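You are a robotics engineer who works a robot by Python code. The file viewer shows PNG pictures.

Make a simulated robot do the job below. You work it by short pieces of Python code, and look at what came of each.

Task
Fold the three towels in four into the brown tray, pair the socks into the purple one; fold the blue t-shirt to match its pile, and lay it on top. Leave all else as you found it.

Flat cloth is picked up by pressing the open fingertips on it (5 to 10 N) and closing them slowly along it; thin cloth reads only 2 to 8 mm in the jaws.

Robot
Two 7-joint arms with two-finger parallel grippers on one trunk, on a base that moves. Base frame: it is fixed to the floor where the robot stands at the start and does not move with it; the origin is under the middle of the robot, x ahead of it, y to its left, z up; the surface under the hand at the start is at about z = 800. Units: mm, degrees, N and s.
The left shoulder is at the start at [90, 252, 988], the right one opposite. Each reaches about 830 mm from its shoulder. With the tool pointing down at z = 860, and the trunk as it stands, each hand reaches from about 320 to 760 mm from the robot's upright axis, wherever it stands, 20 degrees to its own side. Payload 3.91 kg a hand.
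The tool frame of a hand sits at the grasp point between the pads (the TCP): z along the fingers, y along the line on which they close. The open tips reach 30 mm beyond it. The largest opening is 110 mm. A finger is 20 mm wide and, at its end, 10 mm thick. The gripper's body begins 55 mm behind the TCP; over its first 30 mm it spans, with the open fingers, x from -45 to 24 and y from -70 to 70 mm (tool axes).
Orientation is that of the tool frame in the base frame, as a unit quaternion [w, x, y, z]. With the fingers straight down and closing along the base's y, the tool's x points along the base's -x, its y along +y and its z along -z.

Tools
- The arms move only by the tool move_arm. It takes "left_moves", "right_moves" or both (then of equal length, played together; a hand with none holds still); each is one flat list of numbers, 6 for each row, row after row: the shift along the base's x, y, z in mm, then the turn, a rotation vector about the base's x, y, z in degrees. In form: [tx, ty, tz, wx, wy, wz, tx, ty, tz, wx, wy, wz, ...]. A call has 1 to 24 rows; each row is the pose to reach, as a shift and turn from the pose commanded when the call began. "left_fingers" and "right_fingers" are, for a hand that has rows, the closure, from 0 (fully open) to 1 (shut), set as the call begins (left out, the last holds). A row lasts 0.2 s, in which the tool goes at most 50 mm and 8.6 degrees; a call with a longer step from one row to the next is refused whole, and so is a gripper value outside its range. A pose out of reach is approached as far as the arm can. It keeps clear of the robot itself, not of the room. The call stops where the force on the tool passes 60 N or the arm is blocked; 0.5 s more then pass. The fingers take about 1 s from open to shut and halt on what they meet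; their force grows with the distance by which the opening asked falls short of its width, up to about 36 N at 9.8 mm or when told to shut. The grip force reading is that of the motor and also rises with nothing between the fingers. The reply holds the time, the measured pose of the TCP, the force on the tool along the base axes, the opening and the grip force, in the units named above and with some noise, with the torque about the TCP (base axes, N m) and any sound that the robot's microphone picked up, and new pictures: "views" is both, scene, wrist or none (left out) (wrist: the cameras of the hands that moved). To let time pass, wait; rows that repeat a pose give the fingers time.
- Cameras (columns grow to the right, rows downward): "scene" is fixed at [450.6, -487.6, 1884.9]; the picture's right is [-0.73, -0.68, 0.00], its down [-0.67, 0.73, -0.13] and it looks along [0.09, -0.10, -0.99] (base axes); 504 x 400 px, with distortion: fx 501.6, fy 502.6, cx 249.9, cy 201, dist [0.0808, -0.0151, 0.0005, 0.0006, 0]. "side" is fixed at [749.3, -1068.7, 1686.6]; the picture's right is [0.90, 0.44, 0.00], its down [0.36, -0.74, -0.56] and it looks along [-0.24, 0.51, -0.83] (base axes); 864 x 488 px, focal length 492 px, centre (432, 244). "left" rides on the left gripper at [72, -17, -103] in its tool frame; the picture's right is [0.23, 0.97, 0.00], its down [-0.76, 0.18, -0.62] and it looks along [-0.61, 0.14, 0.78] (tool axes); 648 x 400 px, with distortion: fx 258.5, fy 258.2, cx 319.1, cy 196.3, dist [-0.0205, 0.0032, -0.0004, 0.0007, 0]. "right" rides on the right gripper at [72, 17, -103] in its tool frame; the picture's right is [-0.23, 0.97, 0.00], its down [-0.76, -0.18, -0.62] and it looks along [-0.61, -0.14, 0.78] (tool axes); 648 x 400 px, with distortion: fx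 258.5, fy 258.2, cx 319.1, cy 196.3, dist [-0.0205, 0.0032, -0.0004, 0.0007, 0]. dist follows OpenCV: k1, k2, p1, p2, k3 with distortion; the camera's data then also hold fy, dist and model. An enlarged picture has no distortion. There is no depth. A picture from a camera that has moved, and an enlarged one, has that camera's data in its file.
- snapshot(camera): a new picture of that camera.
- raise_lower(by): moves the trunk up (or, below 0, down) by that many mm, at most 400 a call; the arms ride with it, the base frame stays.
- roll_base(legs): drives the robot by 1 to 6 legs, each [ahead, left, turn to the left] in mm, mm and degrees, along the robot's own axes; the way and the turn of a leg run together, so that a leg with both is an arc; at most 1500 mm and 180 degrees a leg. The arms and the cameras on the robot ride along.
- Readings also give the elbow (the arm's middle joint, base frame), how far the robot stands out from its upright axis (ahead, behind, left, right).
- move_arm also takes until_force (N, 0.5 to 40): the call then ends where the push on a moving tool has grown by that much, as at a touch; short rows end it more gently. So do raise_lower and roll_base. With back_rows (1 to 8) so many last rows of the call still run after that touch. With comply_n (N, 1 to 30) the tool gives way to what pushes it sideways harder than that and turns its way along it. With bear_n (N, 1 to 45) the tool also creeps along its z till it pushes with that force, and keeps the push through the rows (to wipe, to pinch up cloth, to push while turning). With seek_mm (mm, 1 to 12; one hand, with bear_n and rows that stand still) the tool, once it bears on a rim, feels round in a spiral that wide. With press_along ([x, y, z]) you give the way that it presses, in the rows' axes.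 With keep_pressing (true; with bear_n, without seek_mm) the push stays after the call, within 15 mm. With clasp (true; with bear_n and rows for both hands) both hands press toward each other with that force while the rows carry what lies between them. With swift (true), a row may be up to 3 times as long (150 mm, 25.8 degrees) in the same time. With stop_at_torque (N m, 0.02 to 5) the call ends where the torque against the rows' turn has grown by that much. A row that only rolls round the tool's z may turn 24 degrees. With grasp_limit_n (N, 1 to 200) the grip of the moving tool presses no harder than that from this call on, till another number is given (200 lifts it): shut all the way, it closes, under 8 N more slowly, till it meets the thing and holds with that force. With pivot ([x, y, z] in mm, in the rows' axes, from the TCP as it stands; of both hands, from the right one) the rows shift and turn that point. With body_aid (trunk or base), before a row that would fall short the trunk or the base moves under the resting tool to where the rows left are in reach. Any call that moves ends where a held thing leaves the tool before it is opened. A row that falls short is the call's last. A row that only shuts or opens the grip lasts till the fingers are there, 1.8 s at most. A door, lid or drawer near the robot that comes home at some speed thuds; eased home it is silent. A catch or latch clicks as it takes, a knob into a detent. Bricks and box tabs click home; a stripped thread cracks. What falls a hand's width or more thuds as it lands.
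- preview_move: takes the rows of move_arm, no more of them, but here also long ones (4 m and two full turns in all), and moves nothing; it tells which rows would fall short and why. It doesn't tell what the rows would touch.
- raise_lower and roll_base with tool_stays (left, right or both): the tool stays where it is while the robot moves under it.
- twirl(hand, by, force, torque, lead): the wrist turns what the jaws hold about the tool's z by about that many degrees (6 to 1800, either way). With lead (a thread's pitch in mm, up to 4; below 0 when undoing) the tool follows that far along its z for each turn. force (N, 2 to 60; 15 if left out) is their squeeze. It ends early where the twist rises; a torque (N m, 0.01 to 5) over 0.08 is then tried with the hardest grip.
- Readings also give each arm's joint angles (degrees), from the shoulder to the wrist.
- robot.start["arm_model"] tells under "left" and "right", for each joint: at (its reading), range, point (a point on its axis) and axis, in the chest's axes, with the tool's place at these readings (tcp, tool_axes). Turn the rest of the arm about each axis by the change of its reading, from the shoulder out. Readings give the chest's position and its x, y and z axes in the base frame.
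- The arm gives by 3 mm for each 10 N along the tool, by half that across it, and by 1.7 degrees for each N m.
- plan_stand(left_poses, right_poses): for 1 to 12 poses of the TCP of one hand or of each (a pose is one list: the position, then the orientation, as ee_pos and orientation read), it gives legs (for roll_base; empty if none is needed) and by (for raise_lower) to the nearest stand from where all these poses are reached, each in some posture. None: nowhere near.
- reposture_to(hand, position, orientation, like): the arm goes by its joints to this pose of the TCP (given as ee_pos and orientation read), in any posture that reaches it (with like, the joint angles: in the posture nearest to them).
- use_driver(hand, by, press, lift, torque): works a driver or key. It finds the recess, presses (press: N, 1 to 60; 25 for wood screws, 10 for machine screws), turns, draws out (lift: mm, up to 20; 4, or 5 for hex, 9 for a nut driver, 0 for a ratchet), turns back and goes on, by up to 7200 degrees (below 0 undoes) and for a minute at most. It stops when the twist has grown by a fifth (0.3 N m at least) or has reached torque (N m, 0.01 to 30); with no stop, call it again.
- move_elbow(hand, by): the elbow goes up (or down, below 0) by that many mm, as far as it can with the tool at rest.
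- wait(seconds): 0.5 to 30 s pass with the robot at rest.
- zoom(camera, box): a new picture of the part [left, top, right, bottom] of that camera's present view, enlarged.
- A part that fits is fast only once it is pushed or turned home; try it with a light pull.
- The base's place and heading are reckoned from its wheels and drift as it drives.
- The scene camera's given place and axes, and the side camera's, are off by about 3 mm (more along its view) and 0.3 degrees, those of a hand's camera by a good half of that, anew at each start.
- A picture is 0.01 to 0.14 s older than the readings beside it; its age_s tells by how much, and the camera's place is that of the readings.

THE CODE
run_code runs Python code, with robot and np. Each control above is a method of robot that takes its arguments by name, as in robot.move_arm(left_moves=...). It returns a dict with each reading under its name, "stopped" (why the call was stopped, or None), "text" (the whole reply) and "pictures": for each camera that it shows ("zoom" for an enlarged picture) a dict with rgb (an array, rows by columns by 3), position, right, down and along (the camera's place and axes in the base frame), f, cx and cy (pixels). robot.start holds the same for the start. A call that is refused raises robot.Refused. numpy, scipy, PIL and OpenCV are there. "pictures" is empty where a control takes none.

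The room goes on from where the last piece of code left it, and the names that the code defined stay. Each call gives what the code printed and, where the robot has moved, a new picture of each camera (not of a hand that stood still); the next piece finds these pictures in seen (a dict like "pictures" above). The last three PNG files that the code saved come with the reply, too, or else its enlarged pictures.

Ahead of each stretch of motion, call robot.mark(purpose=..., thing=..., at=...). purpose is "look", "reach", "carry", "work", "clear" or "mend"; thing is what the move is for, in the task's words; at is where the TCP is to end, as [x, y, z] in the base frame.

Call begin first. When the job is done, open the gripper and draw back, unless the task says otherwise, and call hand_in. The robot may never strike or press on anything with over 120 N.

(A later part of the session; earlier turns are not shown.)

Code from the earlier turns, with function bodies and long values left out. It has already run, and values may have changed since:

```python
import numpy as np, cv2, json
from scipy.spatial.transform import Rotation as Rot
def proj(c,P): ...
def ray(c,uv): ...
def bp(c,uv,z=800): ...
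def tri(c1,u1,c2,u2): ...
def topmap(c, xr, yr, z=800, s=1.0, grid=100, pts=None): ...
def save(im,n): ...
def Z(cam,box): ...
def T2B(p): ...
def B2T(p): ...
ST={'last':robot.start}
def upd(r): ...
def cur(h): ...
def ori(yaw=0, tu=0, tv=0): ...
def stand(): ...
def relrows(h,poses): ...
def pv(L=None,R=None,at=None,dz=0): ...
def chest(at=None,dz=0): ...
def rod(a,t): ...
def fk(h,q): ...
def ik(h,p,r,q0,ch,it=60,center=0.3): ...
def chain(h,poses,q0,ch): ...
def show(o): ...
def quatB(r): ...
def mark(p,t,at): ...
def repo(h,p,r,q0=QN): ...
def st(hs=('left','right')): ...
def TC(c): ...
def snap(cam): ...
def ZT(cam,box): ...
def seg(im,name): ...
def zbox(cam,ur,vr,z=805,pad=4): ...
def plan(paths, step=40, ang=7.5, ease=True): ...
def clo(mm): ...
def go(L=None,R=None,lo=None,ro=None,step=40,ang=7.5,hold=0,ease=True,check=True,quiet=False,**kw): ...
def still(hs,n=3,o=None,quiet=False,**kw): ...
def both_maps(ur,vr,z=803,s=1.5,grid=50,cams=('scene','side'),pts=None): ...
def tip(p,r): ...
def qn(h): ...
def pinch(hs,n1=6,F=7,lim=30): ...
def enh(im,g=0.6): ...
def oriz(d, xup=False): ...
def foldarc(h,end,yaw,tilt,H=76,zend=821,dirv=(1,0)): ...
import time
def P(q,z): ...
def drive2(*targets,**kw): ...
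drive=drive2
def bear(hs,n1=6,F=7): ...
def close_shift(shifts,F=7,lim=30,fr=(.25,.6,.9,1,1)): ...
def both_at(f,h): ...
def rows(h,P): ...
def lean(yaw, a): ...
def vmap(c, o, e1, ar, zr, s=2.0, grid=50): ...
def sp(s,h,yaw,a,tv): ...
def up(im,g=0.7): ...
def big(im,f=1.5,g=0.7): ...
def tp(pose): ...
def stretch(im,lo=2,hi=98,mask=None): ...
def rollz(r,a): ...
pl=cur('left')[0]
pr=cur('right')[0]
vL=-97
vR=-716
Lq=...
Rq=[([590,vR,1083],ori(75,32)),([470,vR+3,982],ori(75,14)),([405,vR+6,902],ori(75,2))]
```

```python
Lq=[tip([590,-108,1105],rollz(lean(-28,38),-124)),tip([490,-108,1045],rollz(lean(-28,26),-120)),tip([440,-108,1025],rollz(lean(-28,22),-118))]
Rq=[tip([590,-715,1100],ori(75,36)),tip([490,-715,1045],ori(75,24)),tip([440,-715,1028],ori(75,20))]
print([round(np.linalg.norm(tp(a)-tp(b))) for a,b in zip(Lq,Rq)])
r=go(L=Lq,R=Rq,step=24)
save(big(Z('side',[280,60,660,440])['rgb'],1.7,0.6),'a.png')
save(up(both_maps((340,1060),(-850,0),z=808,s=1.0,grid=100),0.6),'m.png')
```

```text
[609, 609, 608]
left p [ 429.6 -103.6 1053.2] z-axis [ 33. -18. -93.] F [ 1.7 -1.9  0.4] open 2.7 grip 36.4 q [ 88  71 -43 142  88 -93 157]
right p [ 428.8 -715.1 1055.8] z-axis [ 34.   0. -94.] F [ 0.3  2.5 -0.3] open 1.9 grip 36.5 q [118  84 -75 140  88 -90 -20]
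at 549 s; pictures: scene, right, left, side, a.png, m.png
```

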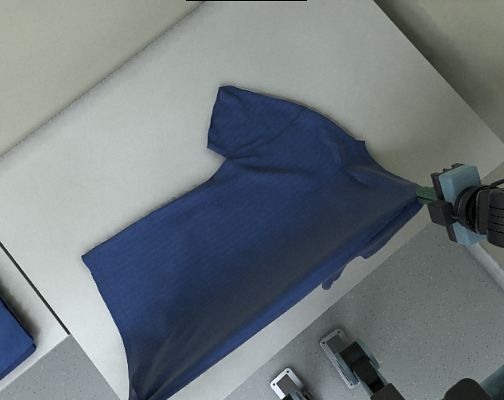

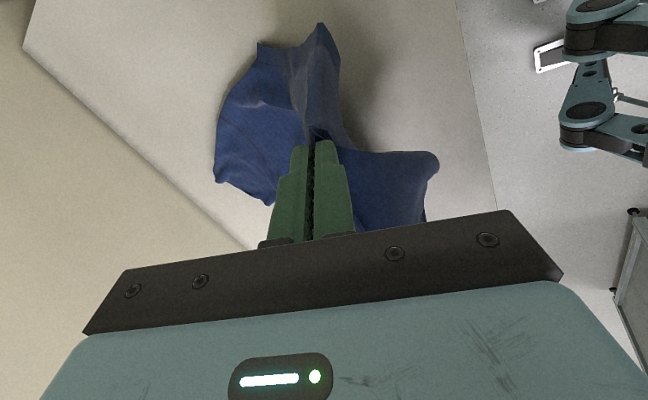

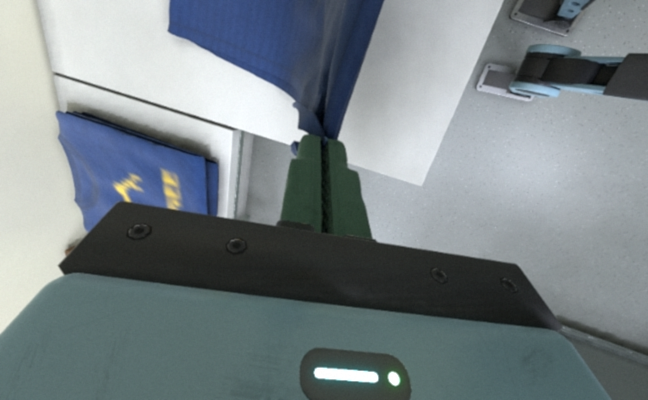

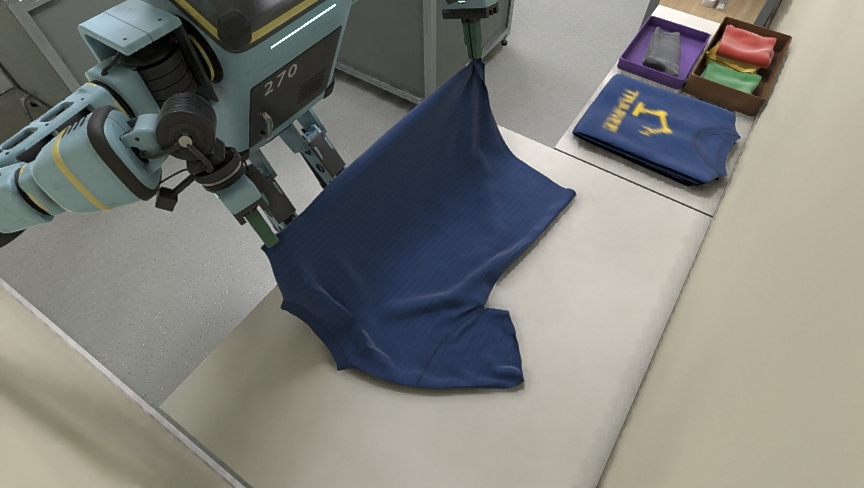

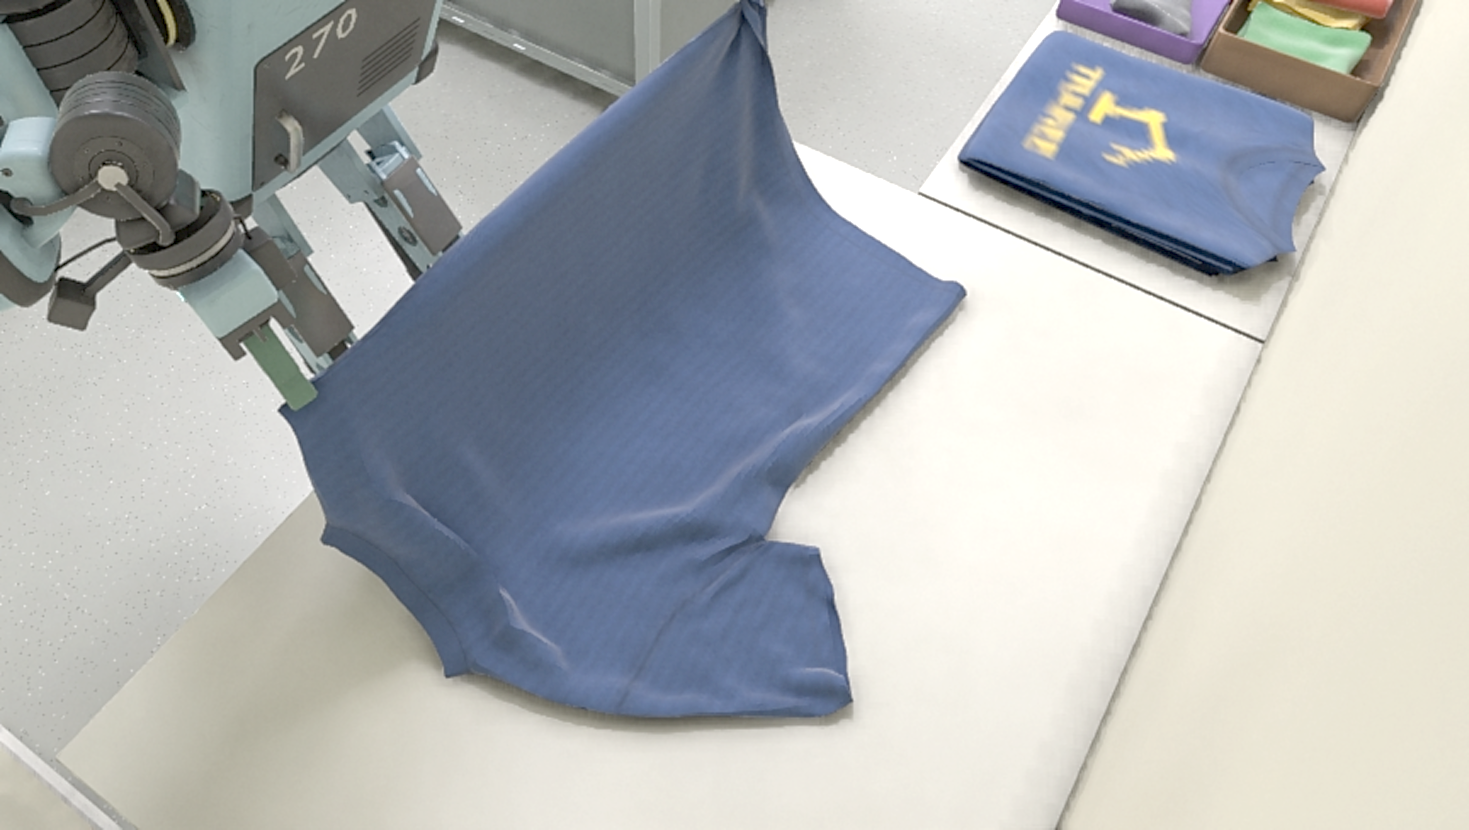

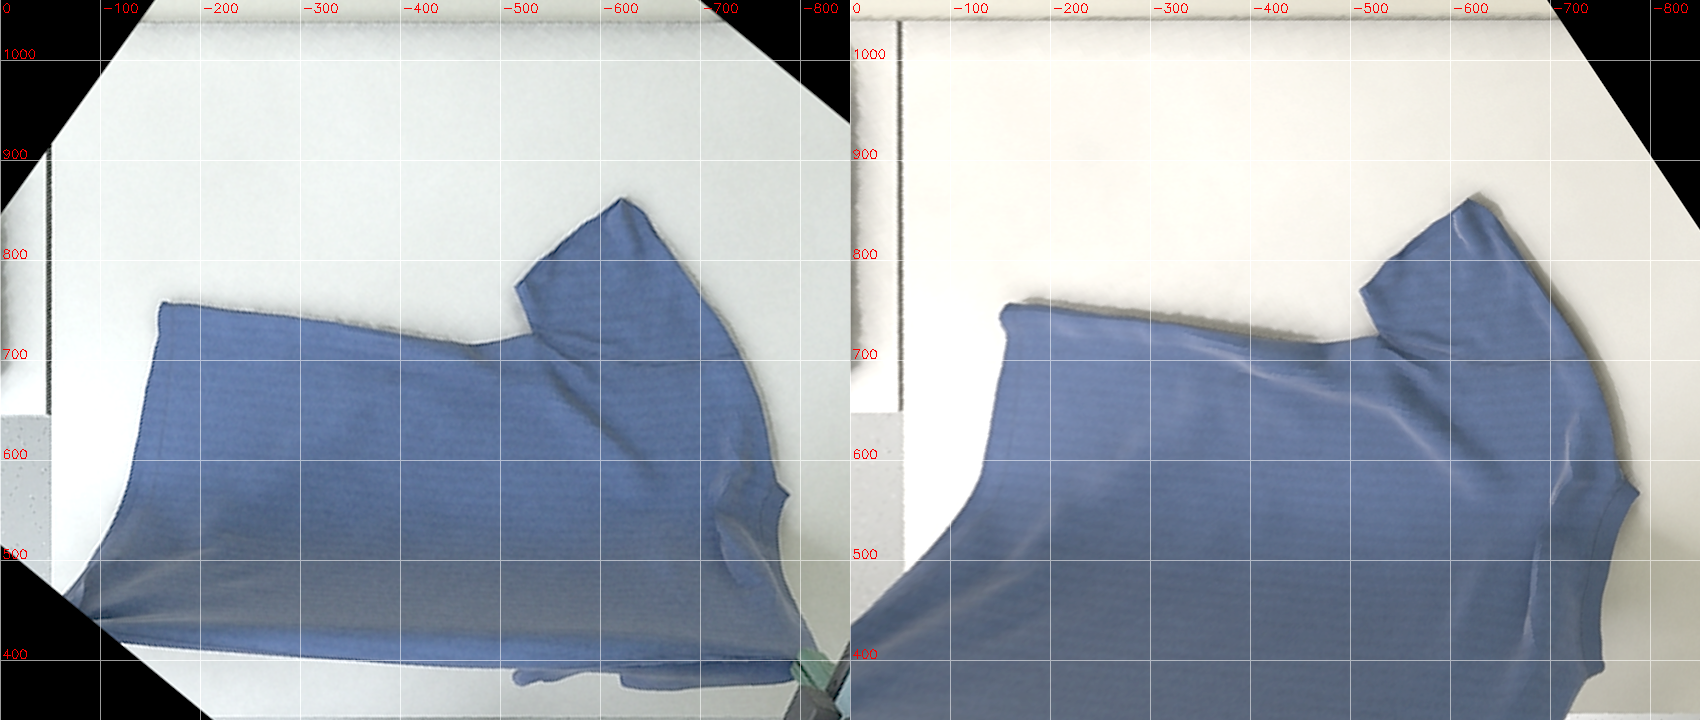

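```python
cr=snap('right'); cl=snap('left'); cs=snap('scene')
print('edge by right cam',[np.round(bp(cr,np.array(uv,float),800)) for uv in[(458,5),(478,110),(496,205)]])
print('edge by left cam',[np.round(bp(cl,np.array(uv,float),800)) for uv in[(503,5),(462,95),(422,184)]])
print('EE hem corner',bp(cl,np.array((169,32.)),803),'S1',bp(cr,np.array((215,179.)),803),'S2',bp(cr,np.array((270,205.)),803),'neck',bp(cr,np.array((258,43.)),806))
p,o=cur('right'); t=p+25*o.as_matrix()[:,2]
for z in (820,840,860,880): 
    q=bp(cr,np.array((438,158.)),z); print(z,np.round(q),round(np.linalg.norm(q-t)))
save(big(Z('scene',[290,180,450,310])['rgb'],1.6,0.6),'c.png')
```

```text
edge by right cam [array([ 360., -706.,  800.]), array([ 357., -585.,  800.]), array([ 351., -406.,  800.])]
edge by left cam [array([ 340., -257.,  800.]), array([ 337., -164.,  800.]), array([333., -43., 800.])]
EE hem corner [ 758.1 -134.7  803. ] S1 [ 885.7 -590.7  803. ] S2 [ 792.4 -484.   803. ] neck [ 584.8 -771.2  806. ]
820 [ 413. -538.  820.] 278
840 [ 409. -553.  840.] 253
860 [ 406. -568.  860.] 228
880 [ 403. -584.  880.] 204
at 550 s; pictures: c.png
```

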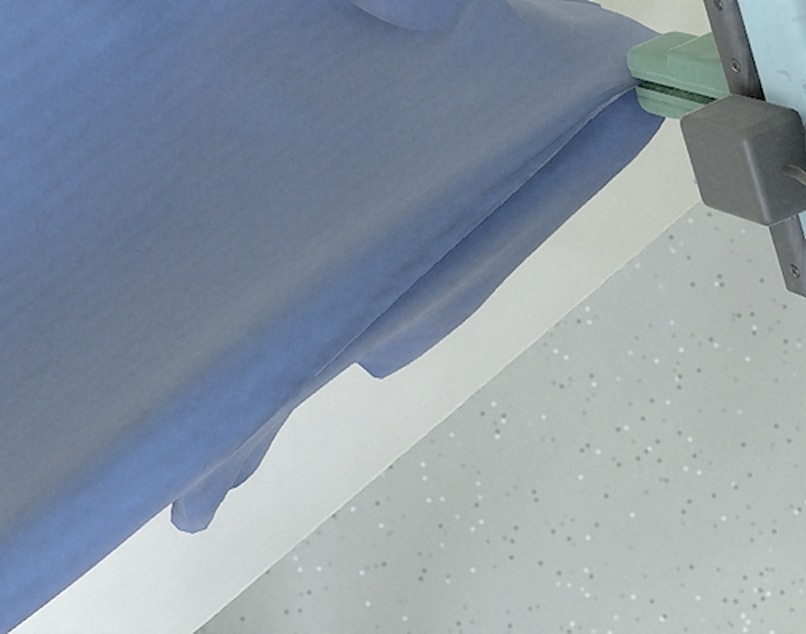

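```python
def pitch(r,a): return Rot.from_rotvec([0,np.radians(-a),0])*r
oL=lambda a,ro: pitch(rollz(ori(-28),ro),a)
Lq=[tip([372,-112,952],oL(0,-110)),tip([325,-113,885],oL(-14,-104)),tip([285,-114,818],oL(-26,-98))]
Rq=[tip([372,-712,955],ori(75,0)),tip([325,-711,888],ori(75,-14)),tip([288,-710,820],ori(75,-26))]
show(chain('left',Lq,ST['last']['left_joint angles'],chest())); show(chain('right',Rq,ST['last']['right_joint angles'],chest()))
print(pv(Lq,Rq))
```

```text
[120  68 -91 144  94 -90 158] err 0 margin 0 [ 266.  178. 1168.]
    [ 112   66 -100  141   93  -87  150] err 0 margin 3 [ 274.  174. 1142.]
    [  98   63 -102  135   90  -84  141] err 0 margin 9 [ 280.  165. 1099.]
    [109  84 -79 141  93 -93 -18] err 0 margin 3 [ 178. -952. 1155.]
    [100  83 -87 139  92 -92 -19] err 0 margin 5 [ 186. -950. 1139.]
    [ 92  78 -94 132  89 -88 -21] err 0 margin 12 [ 206. -942. 1115.]
every row is in reach
at 550 s; pictures: scene, side
```

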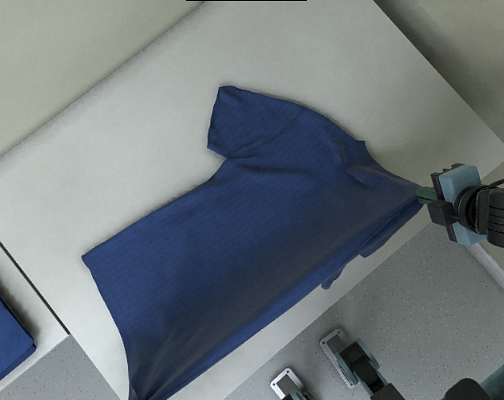

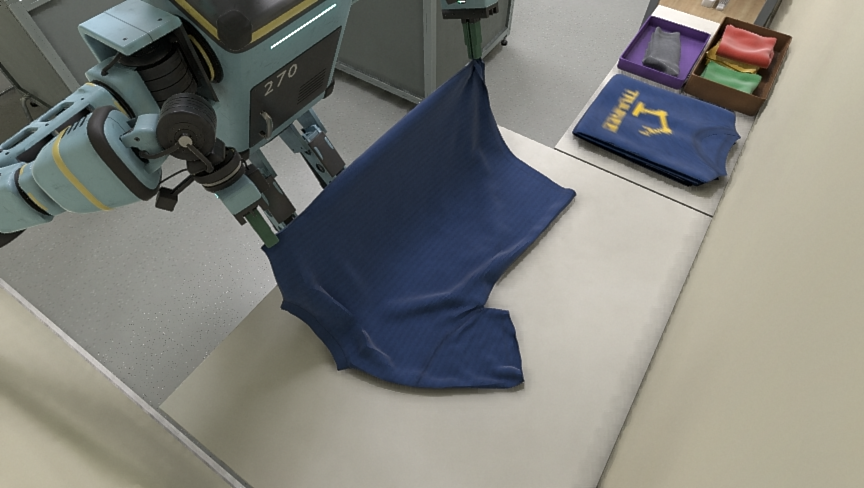

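```python
mark('work','lay the blue t-shirt flat',Rq[-1][0])
Lq[0]=tip([372,-112,952],oL(-3,-110)); 
r=go(L=Lq,R=Rq,step=22)
save(big(Z('side',[230,100,610,440])['rgb'],1.7,0.6),'a.png')
```

```text
left p [ 297.8 -112.9  844.9] z-axis [-44.  -0. -90.] F [ 1.8 -1.  -0.1] open 2.7 grip 36.2 q [ 71  63 -72 135  86 -97 140]
right p [ 300.5 -709.6  847.1] z-axis [-43.  -0. -90.] F [0.  2.1 0.2] open 1.9 grip 36.2 q [ 96  78 -99 133  89 -87 -20]
at 553 s; pictures: scene, right, left, side, a.png
```

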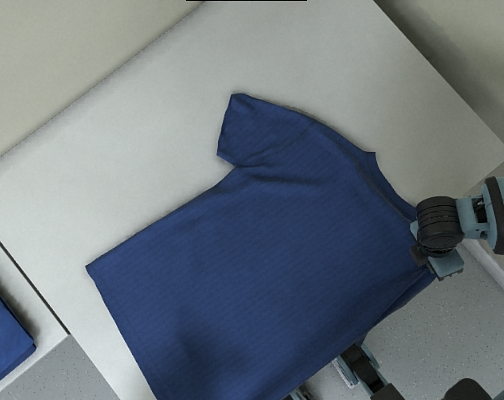

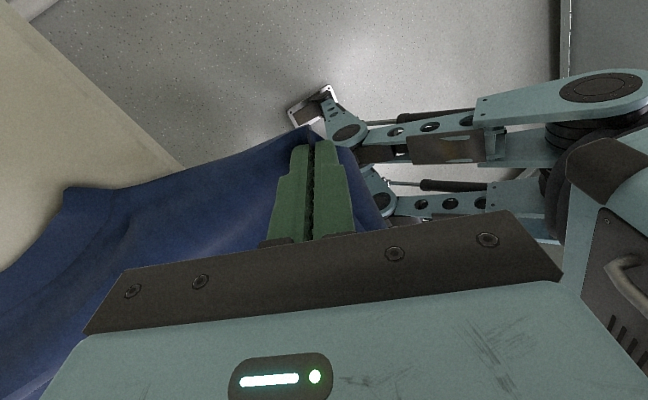

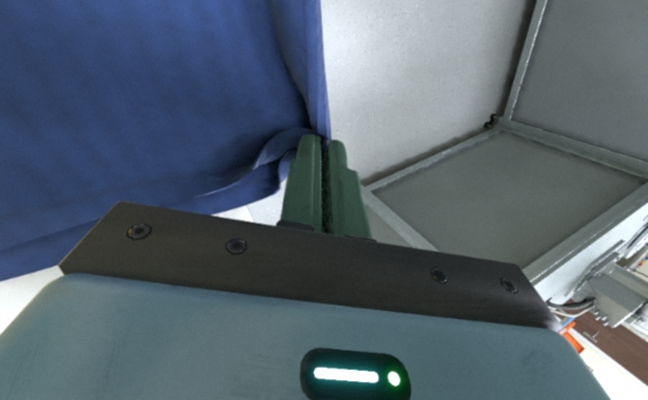

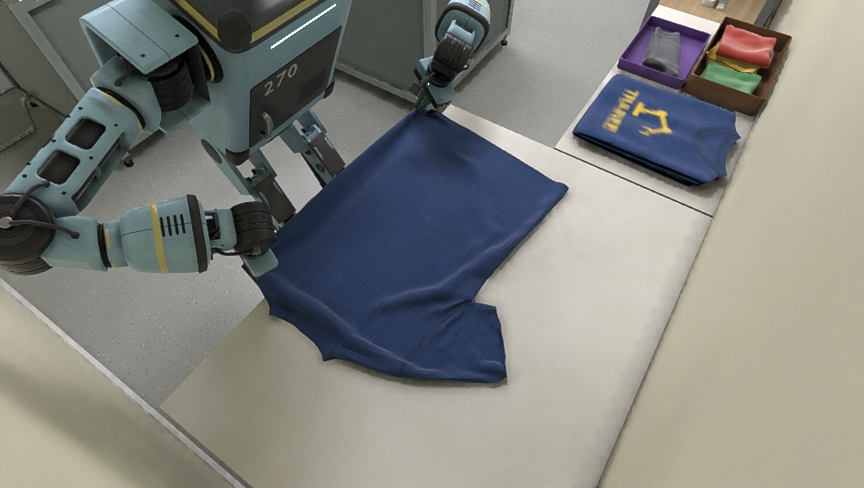

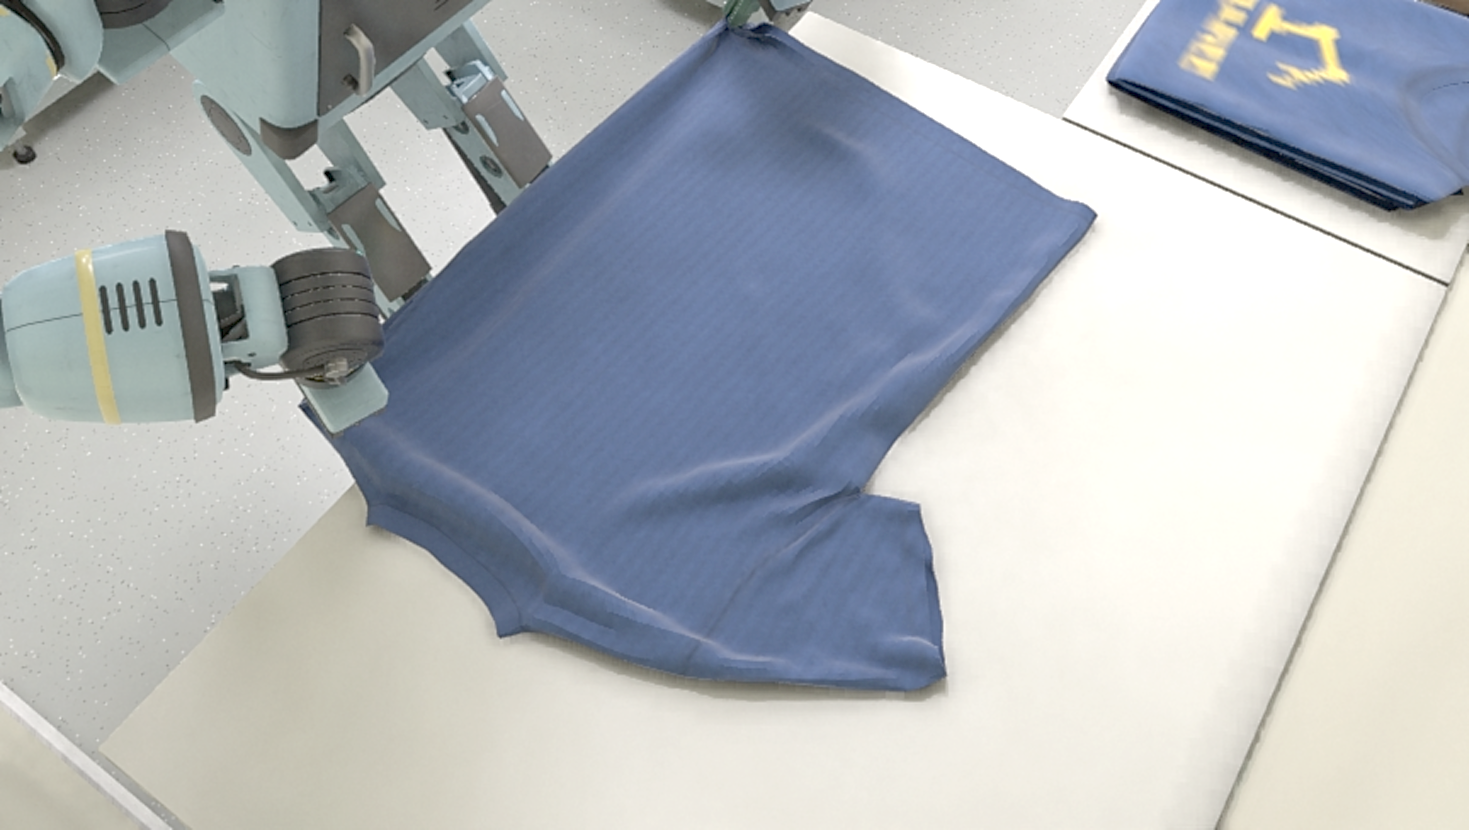

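```python
m=both_maps((300,900),(-860,-40),z=807,s=1.1,grid=50); 
cs=zbox('scene',(600,900),(-700,-100),807)
mark('reach','the far hem corner of the blue t-shirt',[725,-125,831])
still(('left',),n=3,o=50,quiet=True)
Lq=[([335,-110,915],oL(-16,-90)),([520,-115,925],ori(10,4)),([700,-128,890],ori(-70,10))]
show(chain('left',Lq,ST['last']['left_joint angles'],chest()))
r=go(L=Lq,lo=42,ang=8.3)
save(up(both_maps((300,900),(-860,-40),z=807,s=1.1,grid=50),0.6),'m.png')
save(up(both_maps((620,800),(-220,-60),z=803,s=4,grid=20,cams=('left',)),0.6),'m2.png')
```

```text
[108  66 -96 139  94 -89 135] err 0 margin 5 [ 273.  174. 1134.]
    [114  55 -96 115  83 -82  71] err 0 margin 29 [ 330.  136. 1148.]
    [108  33 -93  70  80 -74 -31] err 0 margin 41 [ 409.   35. 1120.]
left p [ 700.6 -128.1  889.6] z-axis [ 17.  -0. -98.] F [1.4 0.7 0.5] open 42.2 grip 0.0 q [ 99  32 -76  70  69 -82 -33]
at 560 s; pictures: scene, left, side, m.png, m2.png
```

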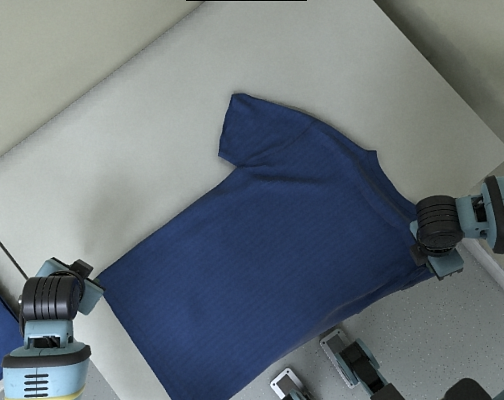

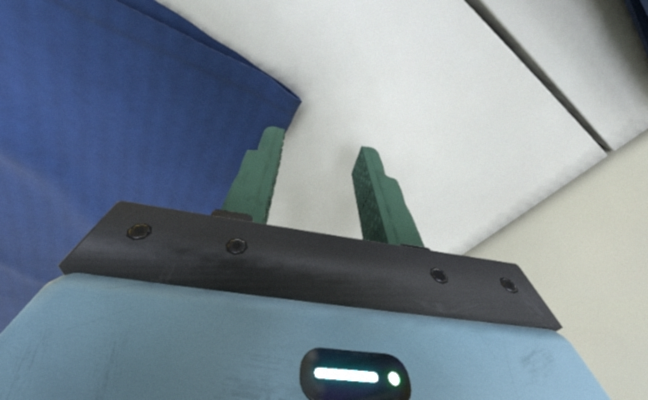

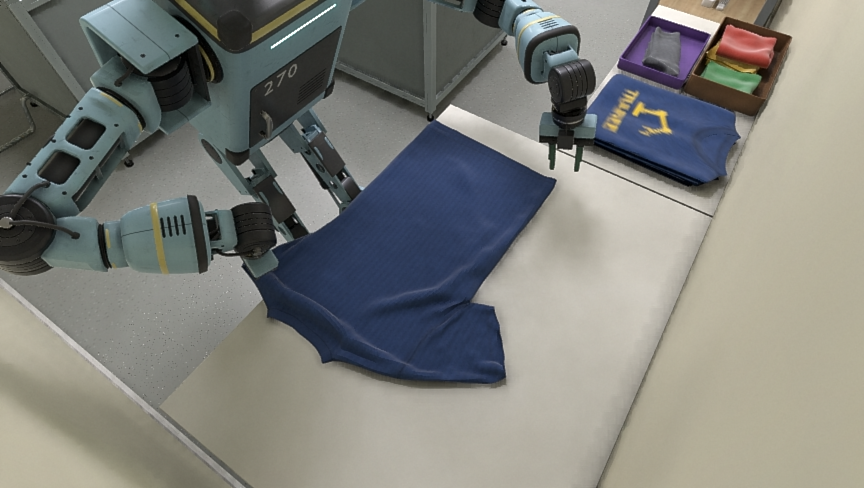

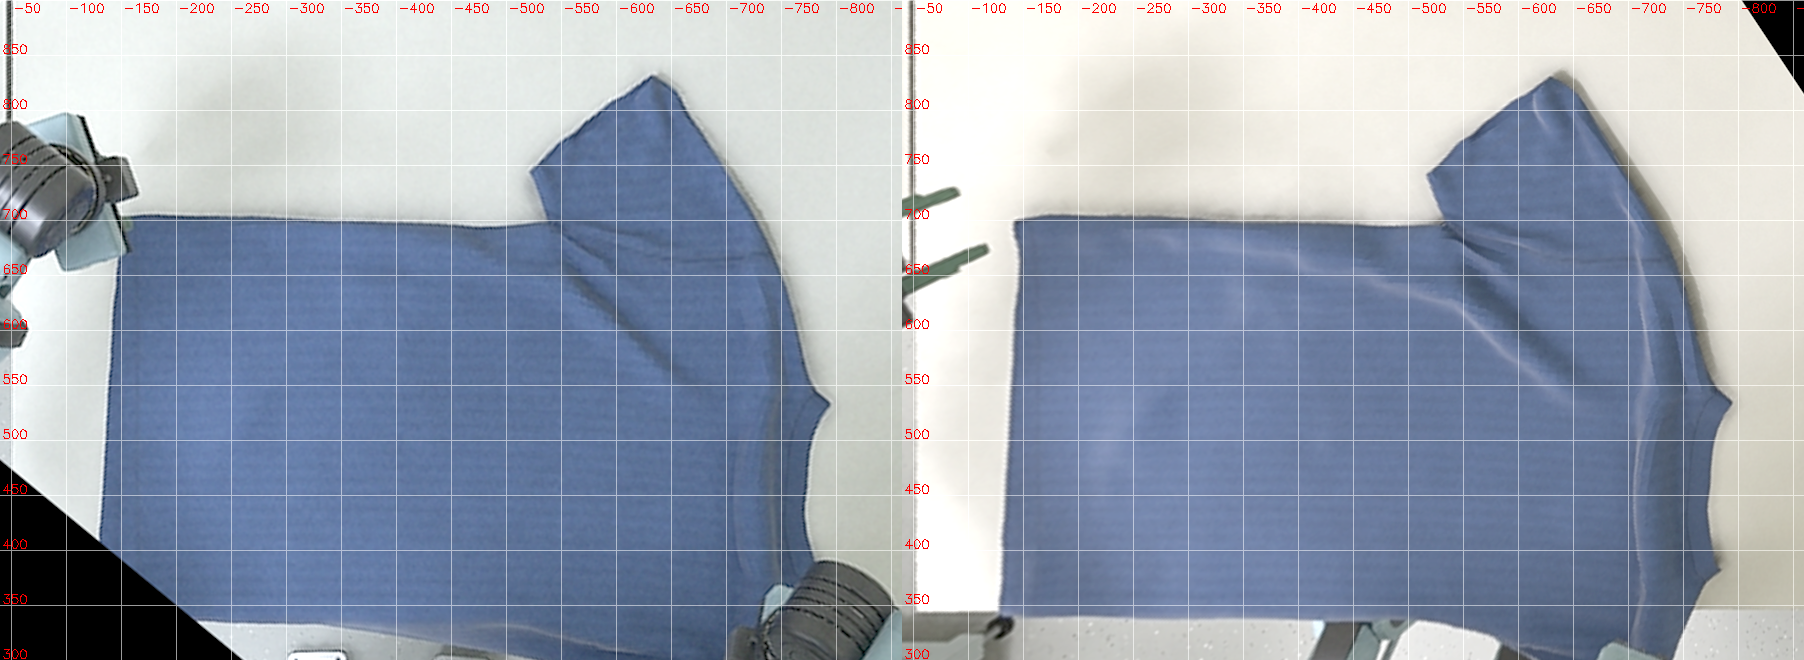

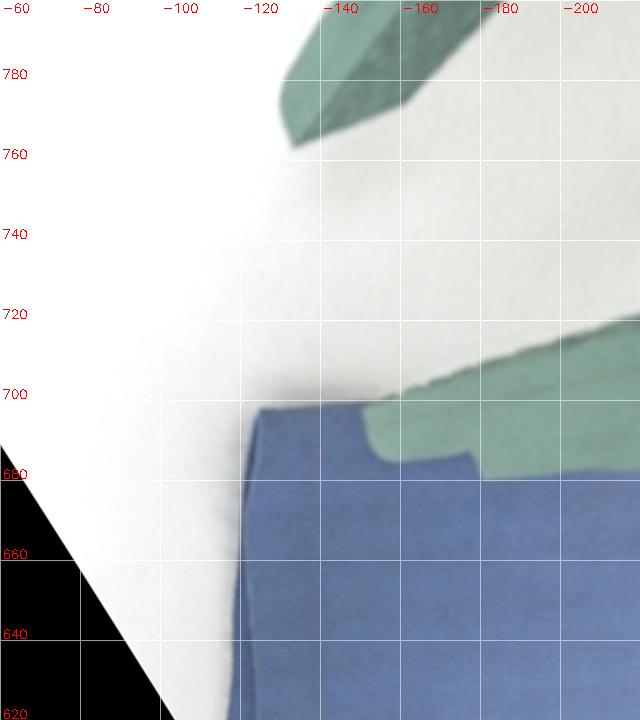

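```python
G=np.array([683,-143.])
go(L=[tip(P(G,808),ori(-88,6))],lo=38,step=24)
r=pinch(('left',))
mark('work','lay the blue t-shirt flat',[400,-710,845])
r=go(R=[tip([330,-708,850],ori(75,-20)),tip([385,-706,835],ori(75,-12)),tip([400,-706,814],ori(75,-10))],step=20)
save(big(Z('side',[230,100,610,440])['rgb'],1.7,0.6),'a.png')
```

```text
left p [ 679.5 -143.1  837.9] z-axis [ 11.   0. -99.] F [1.5 0.7 0.5] open 38.4 grip 0.0 q [ 95  30 -78  70  70 -81 -49]
left p [ 681.1 -143.2  832.9] z-axis [ 11.   1. -99.] F [0.7 0.9 6.5] open 38.4 grip 0.0 q [ 95  30 -78  68  69 -80 -50]
dt 2.2
left p [ 681.6 -143.4  831.2] z-axis [ 11.  -0. -99.] F [1.9 0.4 5.2] open 2.3 grip 35.8 q [ 95  30 -78  68  69 -80 -50]
right p [ 405.3 -706.   843.9] z-axis [-18.  -0. -98.] F [-0.4  0.5  0.2] open 1.9 grip 36.2 q [100  72 -97 124  82 -81 -22]
at 567 s; pictures: scene, right, left, side, a.png
```

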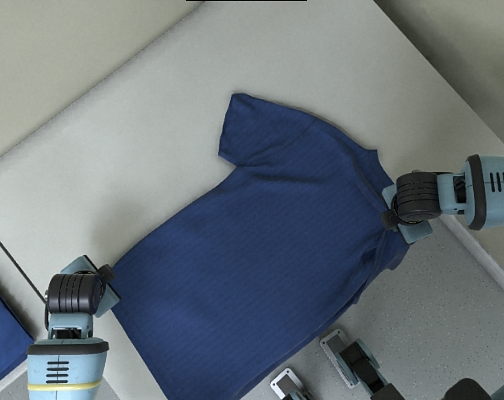

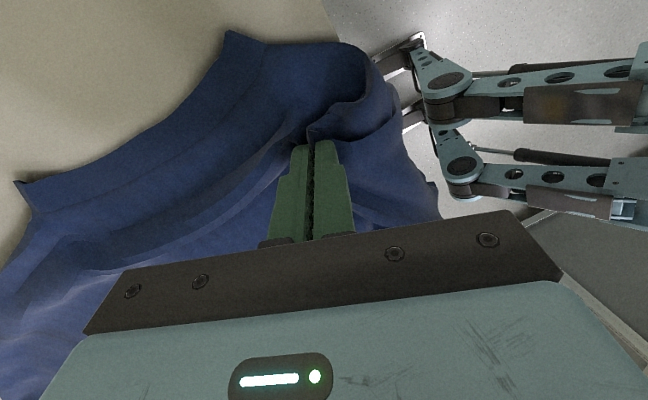

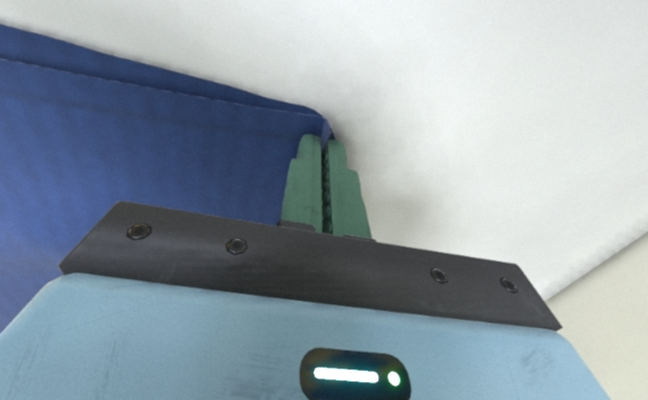

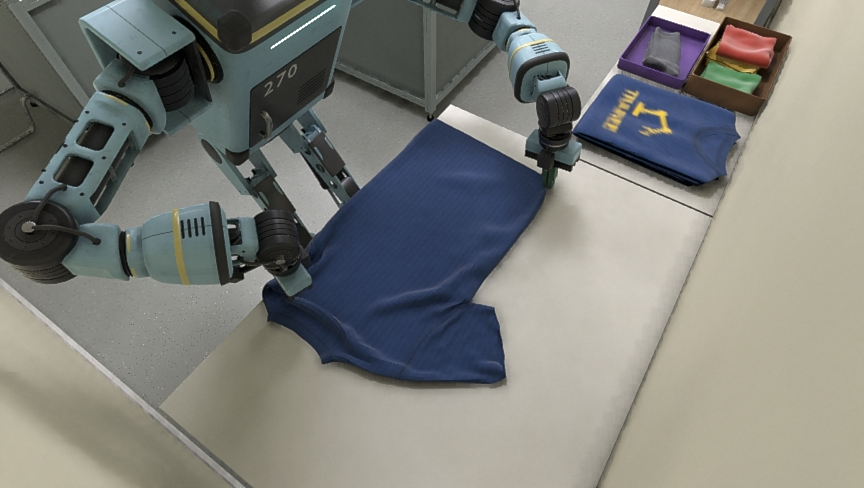

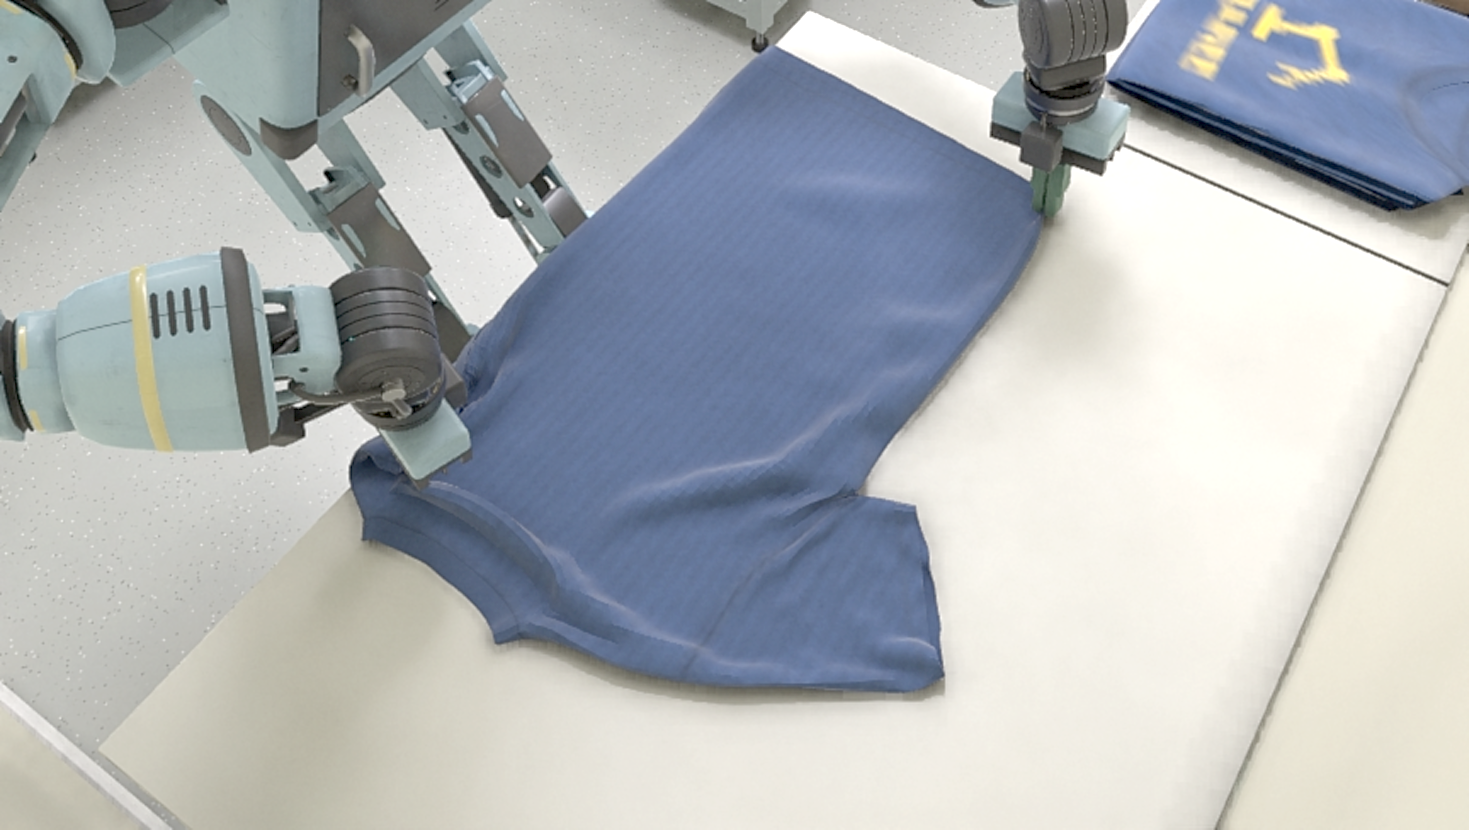

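```python
mark('reach','the far sleeve of the blue t-shirt',[825,-612,831])
still(('right',),n=2,o=34,quiet=True)
go(R=[([412,-706,885],ori(75,-8)),([560,-650,915],ori(85,0))],quiet=True)
r=drive((235,-345,0),tool_stays='left'); st()
save(up(both_maps((300,900),(-860,-40),z=807,s=1.1,grid=50),0.6),'m.png')
```

```text
drive [[177.  24.  -0.]] None -> stand [ 233.2 -348.     0.2]
left p [ 682.  -142.   831.5] z-axis [ 11.   0. -99.] F [1.3 1.5 6.9] open 2.3 grip 36.0 q [ 87  47 -80 115  63 -86 -21]
right p [ 739.4 -625.2  913.6] z-axis [  -0.   -1. -100.] F [0. 0. 0.] open 33.8 grip 0.2 q [110  52 -92 102  86 -85 -34]
at 574 s; pictures: scene, right, side, m.png
```

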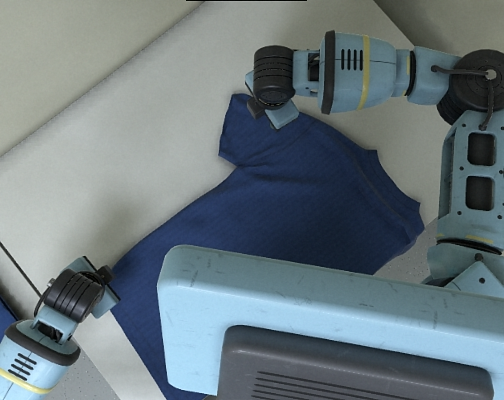

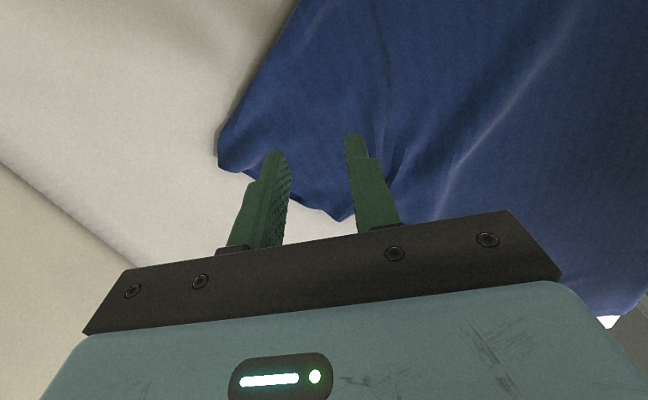

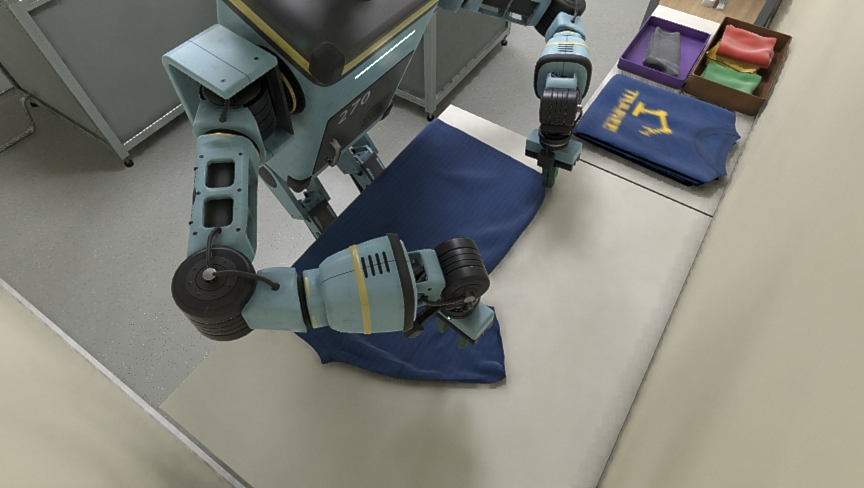

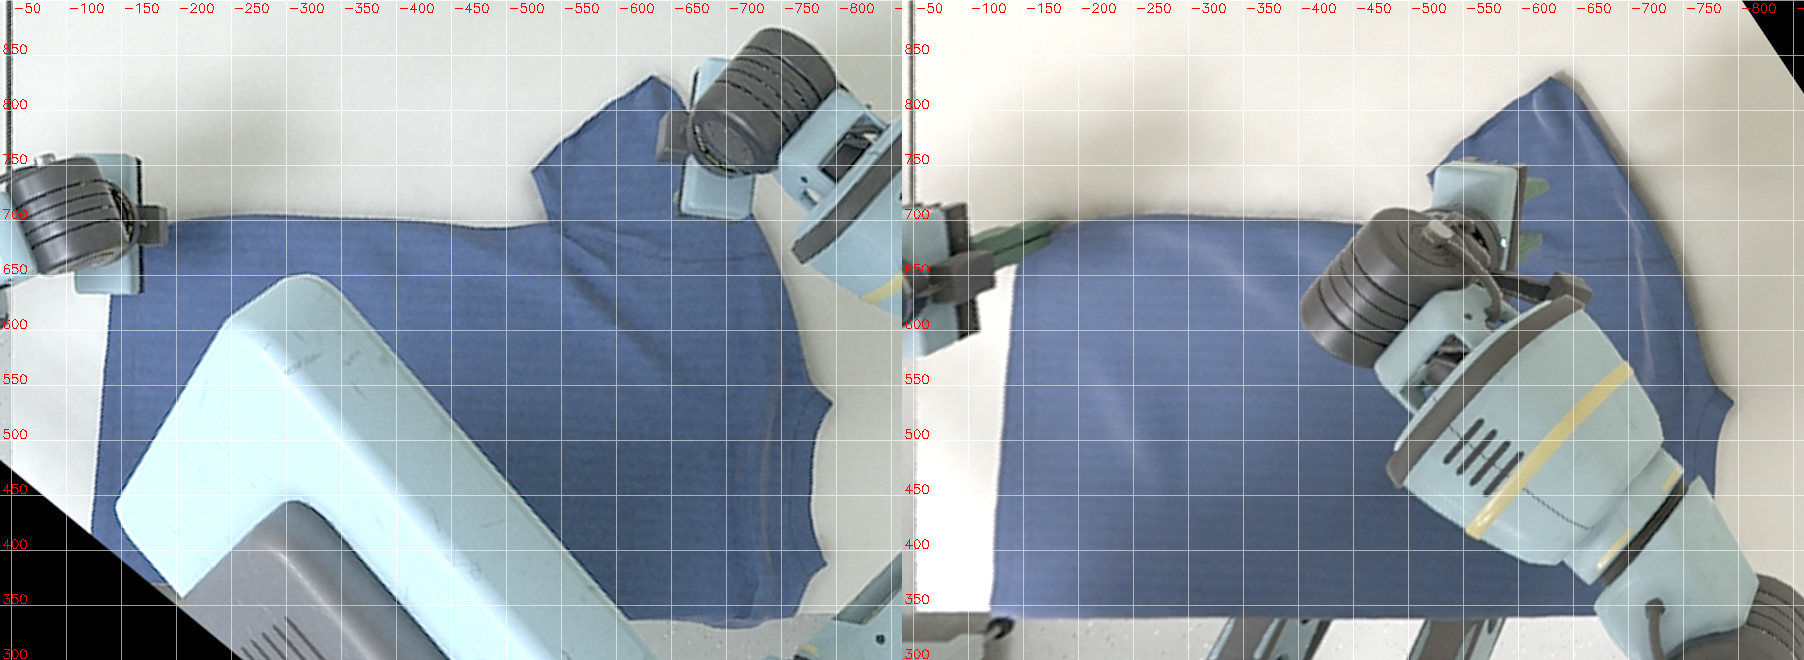

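```python
save(up(both_maps((700,900),(-760,-480),z=806,s=3.5,grid=20,cams=('right',)),0.6),'m2.png')
save(big(Z('right',[190,90,330,200])['rgb'],1.6,0.6),'r.png')
```

```text
at 574 s; pictures: m2.png, r.png
```

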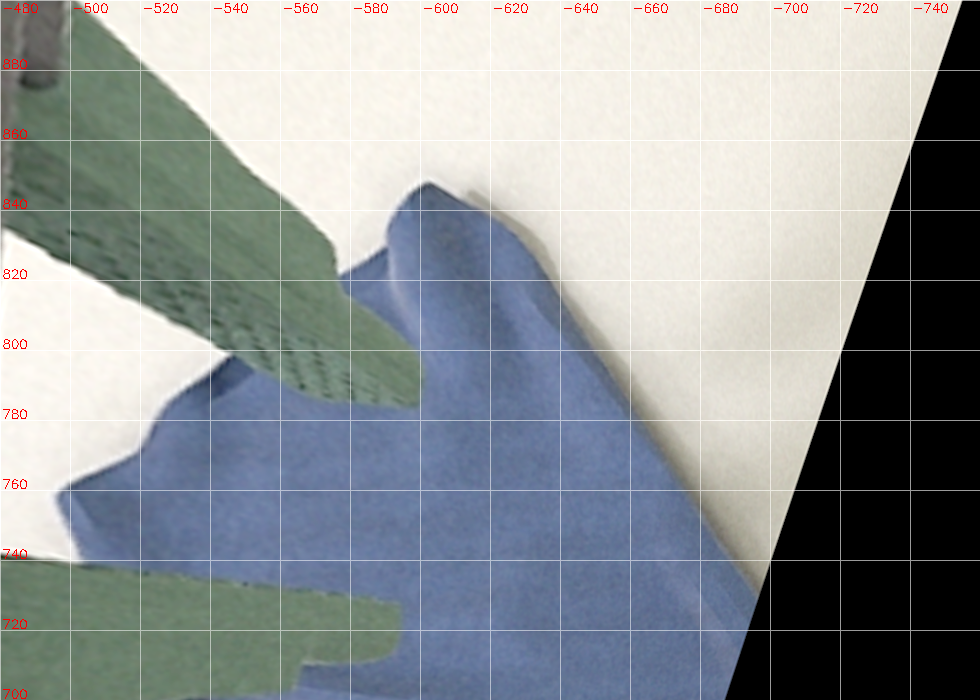

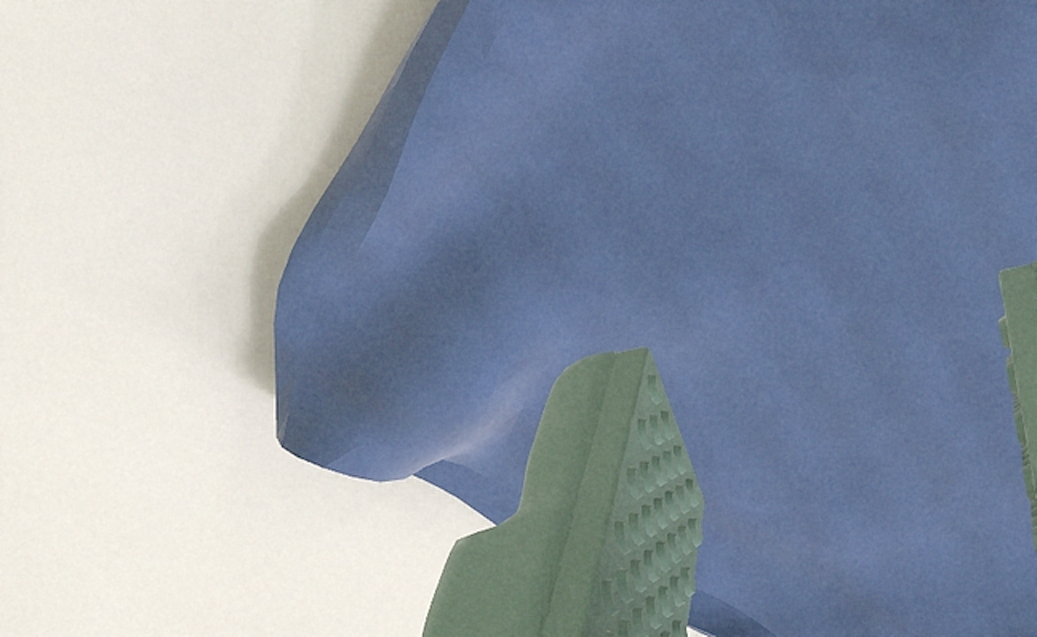

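```python
G=np.array([821,-613.])
go(R=[tip(P(G+[-14,-2],850),ori(88,4)),tip(P(G,808),ori(90,5))],ro=40,step=24,quiet=True)
r=pinch(('right',))
Lq=[tip([730,-143,825],ori(-88,12)),tip([830,-143,850],ori(-88,24)),tip([925,-143,880],ori(-88,36))]
Rq=[tip([862,-616,835],ori(90,14)),tip([935,-620,900],ori(90,32)),tip([1005,-622,960],ori(90,50))]
show(chain('left',Lq,ST['last']['left_joint angles'],chest())); show(chain('right',Rq,ST['last']['right_joint angles'],chest()))
print(pv(Lq,Rq))
```

```text
right p [ 819.1 -612.8  831.7] z-axis [   8.   -0. -100.] F [-0.7 -0.6  7.4] open 39.9 grip 0.5 q [103  40 -94  80  79 -74 -48]
dt 2.2
right p [ 819.1 -611.9  830.4] z-axis [   8.   -0. -100.] F [-0.8 -0.8  6. ] open 2.3 grip 36.3 q [102  40 -94  80  79 -74 -47]
    [100  46 -92 111  64 -78 -20] err 0 margin 33 [ 536.  123. 1088.]
    [102  41 -89  99  57 -72 -25] err 0 margin 43 [ 555.  100. 1091.]
    [100  34 -84  84  49 -64 -31] err 0 margin 51 [ 574.   70. 1083.]
    [103  41 -89  81  72 -71 -47] err 0 margin 44 [ 560. -792. 1098.]
    [103  40 -83  80  59 -64 -45] err 0 margin 51 [ 562. -791. 1102.]
    [102  37 -76  74  44 -53 -43] err 0 margin 60 [ 570. -777. 1096.]
every row is in reach
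at 580 s; pictures: scene, right, side
```

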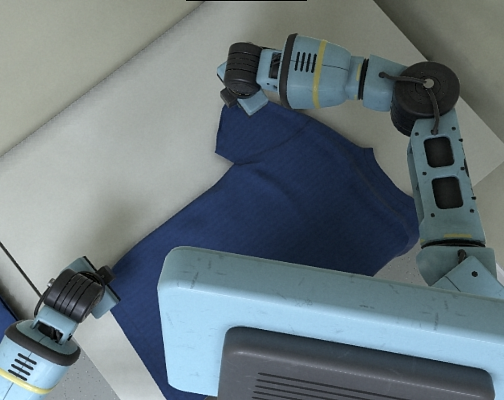

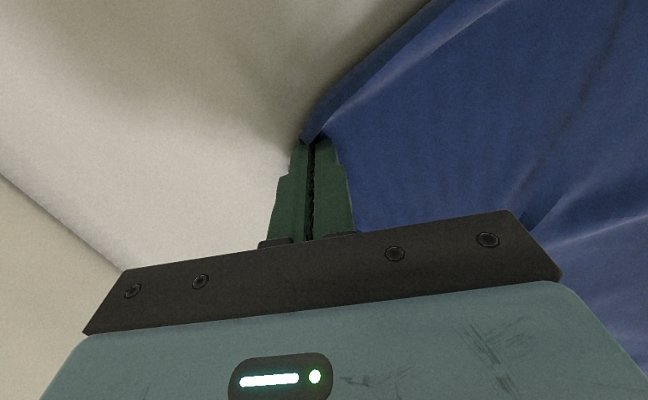

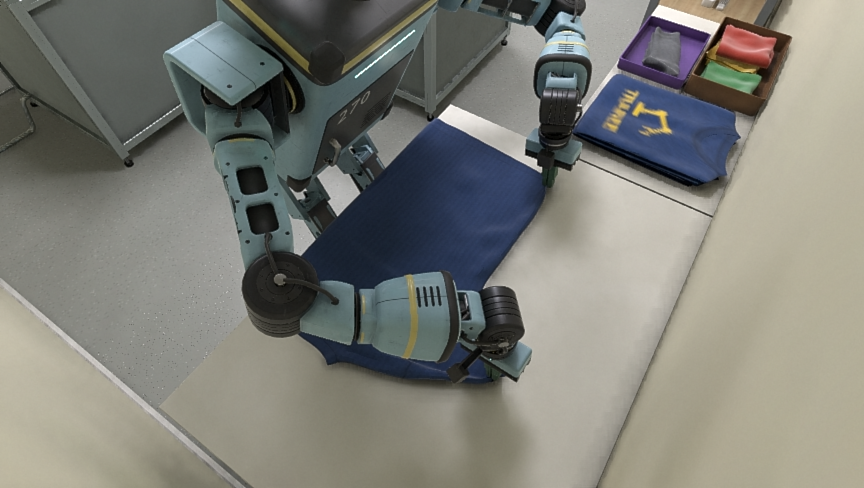

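```python
mark('work','lay the blue t-shirt flat',Rq[-1][0])
r=go(L=Lq,R=Rq,step=20)
save(big(Z('side',[280,90,700,450])['rgb'],1.7,0.6),'a.png')
save(up(both_maps((300,1060),(-860,-40),z=807,s=1.1,grid=50),0.6),'m.png')
```

```text
left p [ 906.9 -142.6  903. ] z-axis [ 59.  -0. -81.] F [1.2 0.6 0.5] open 2.3 grip 36.0 q [ 95  34 -76  84  45 -67 -34]
right p [ 981.6 -622.   976.4] z-axis [ 77.   0. -64.] F [ 0.3 -0.4 -0.2] open 2.3 grip 36.1 q [108  38 -88  75  48 -49 -38]
at 583 s; pictures: scene, right, left, side, a.png, m.png
```

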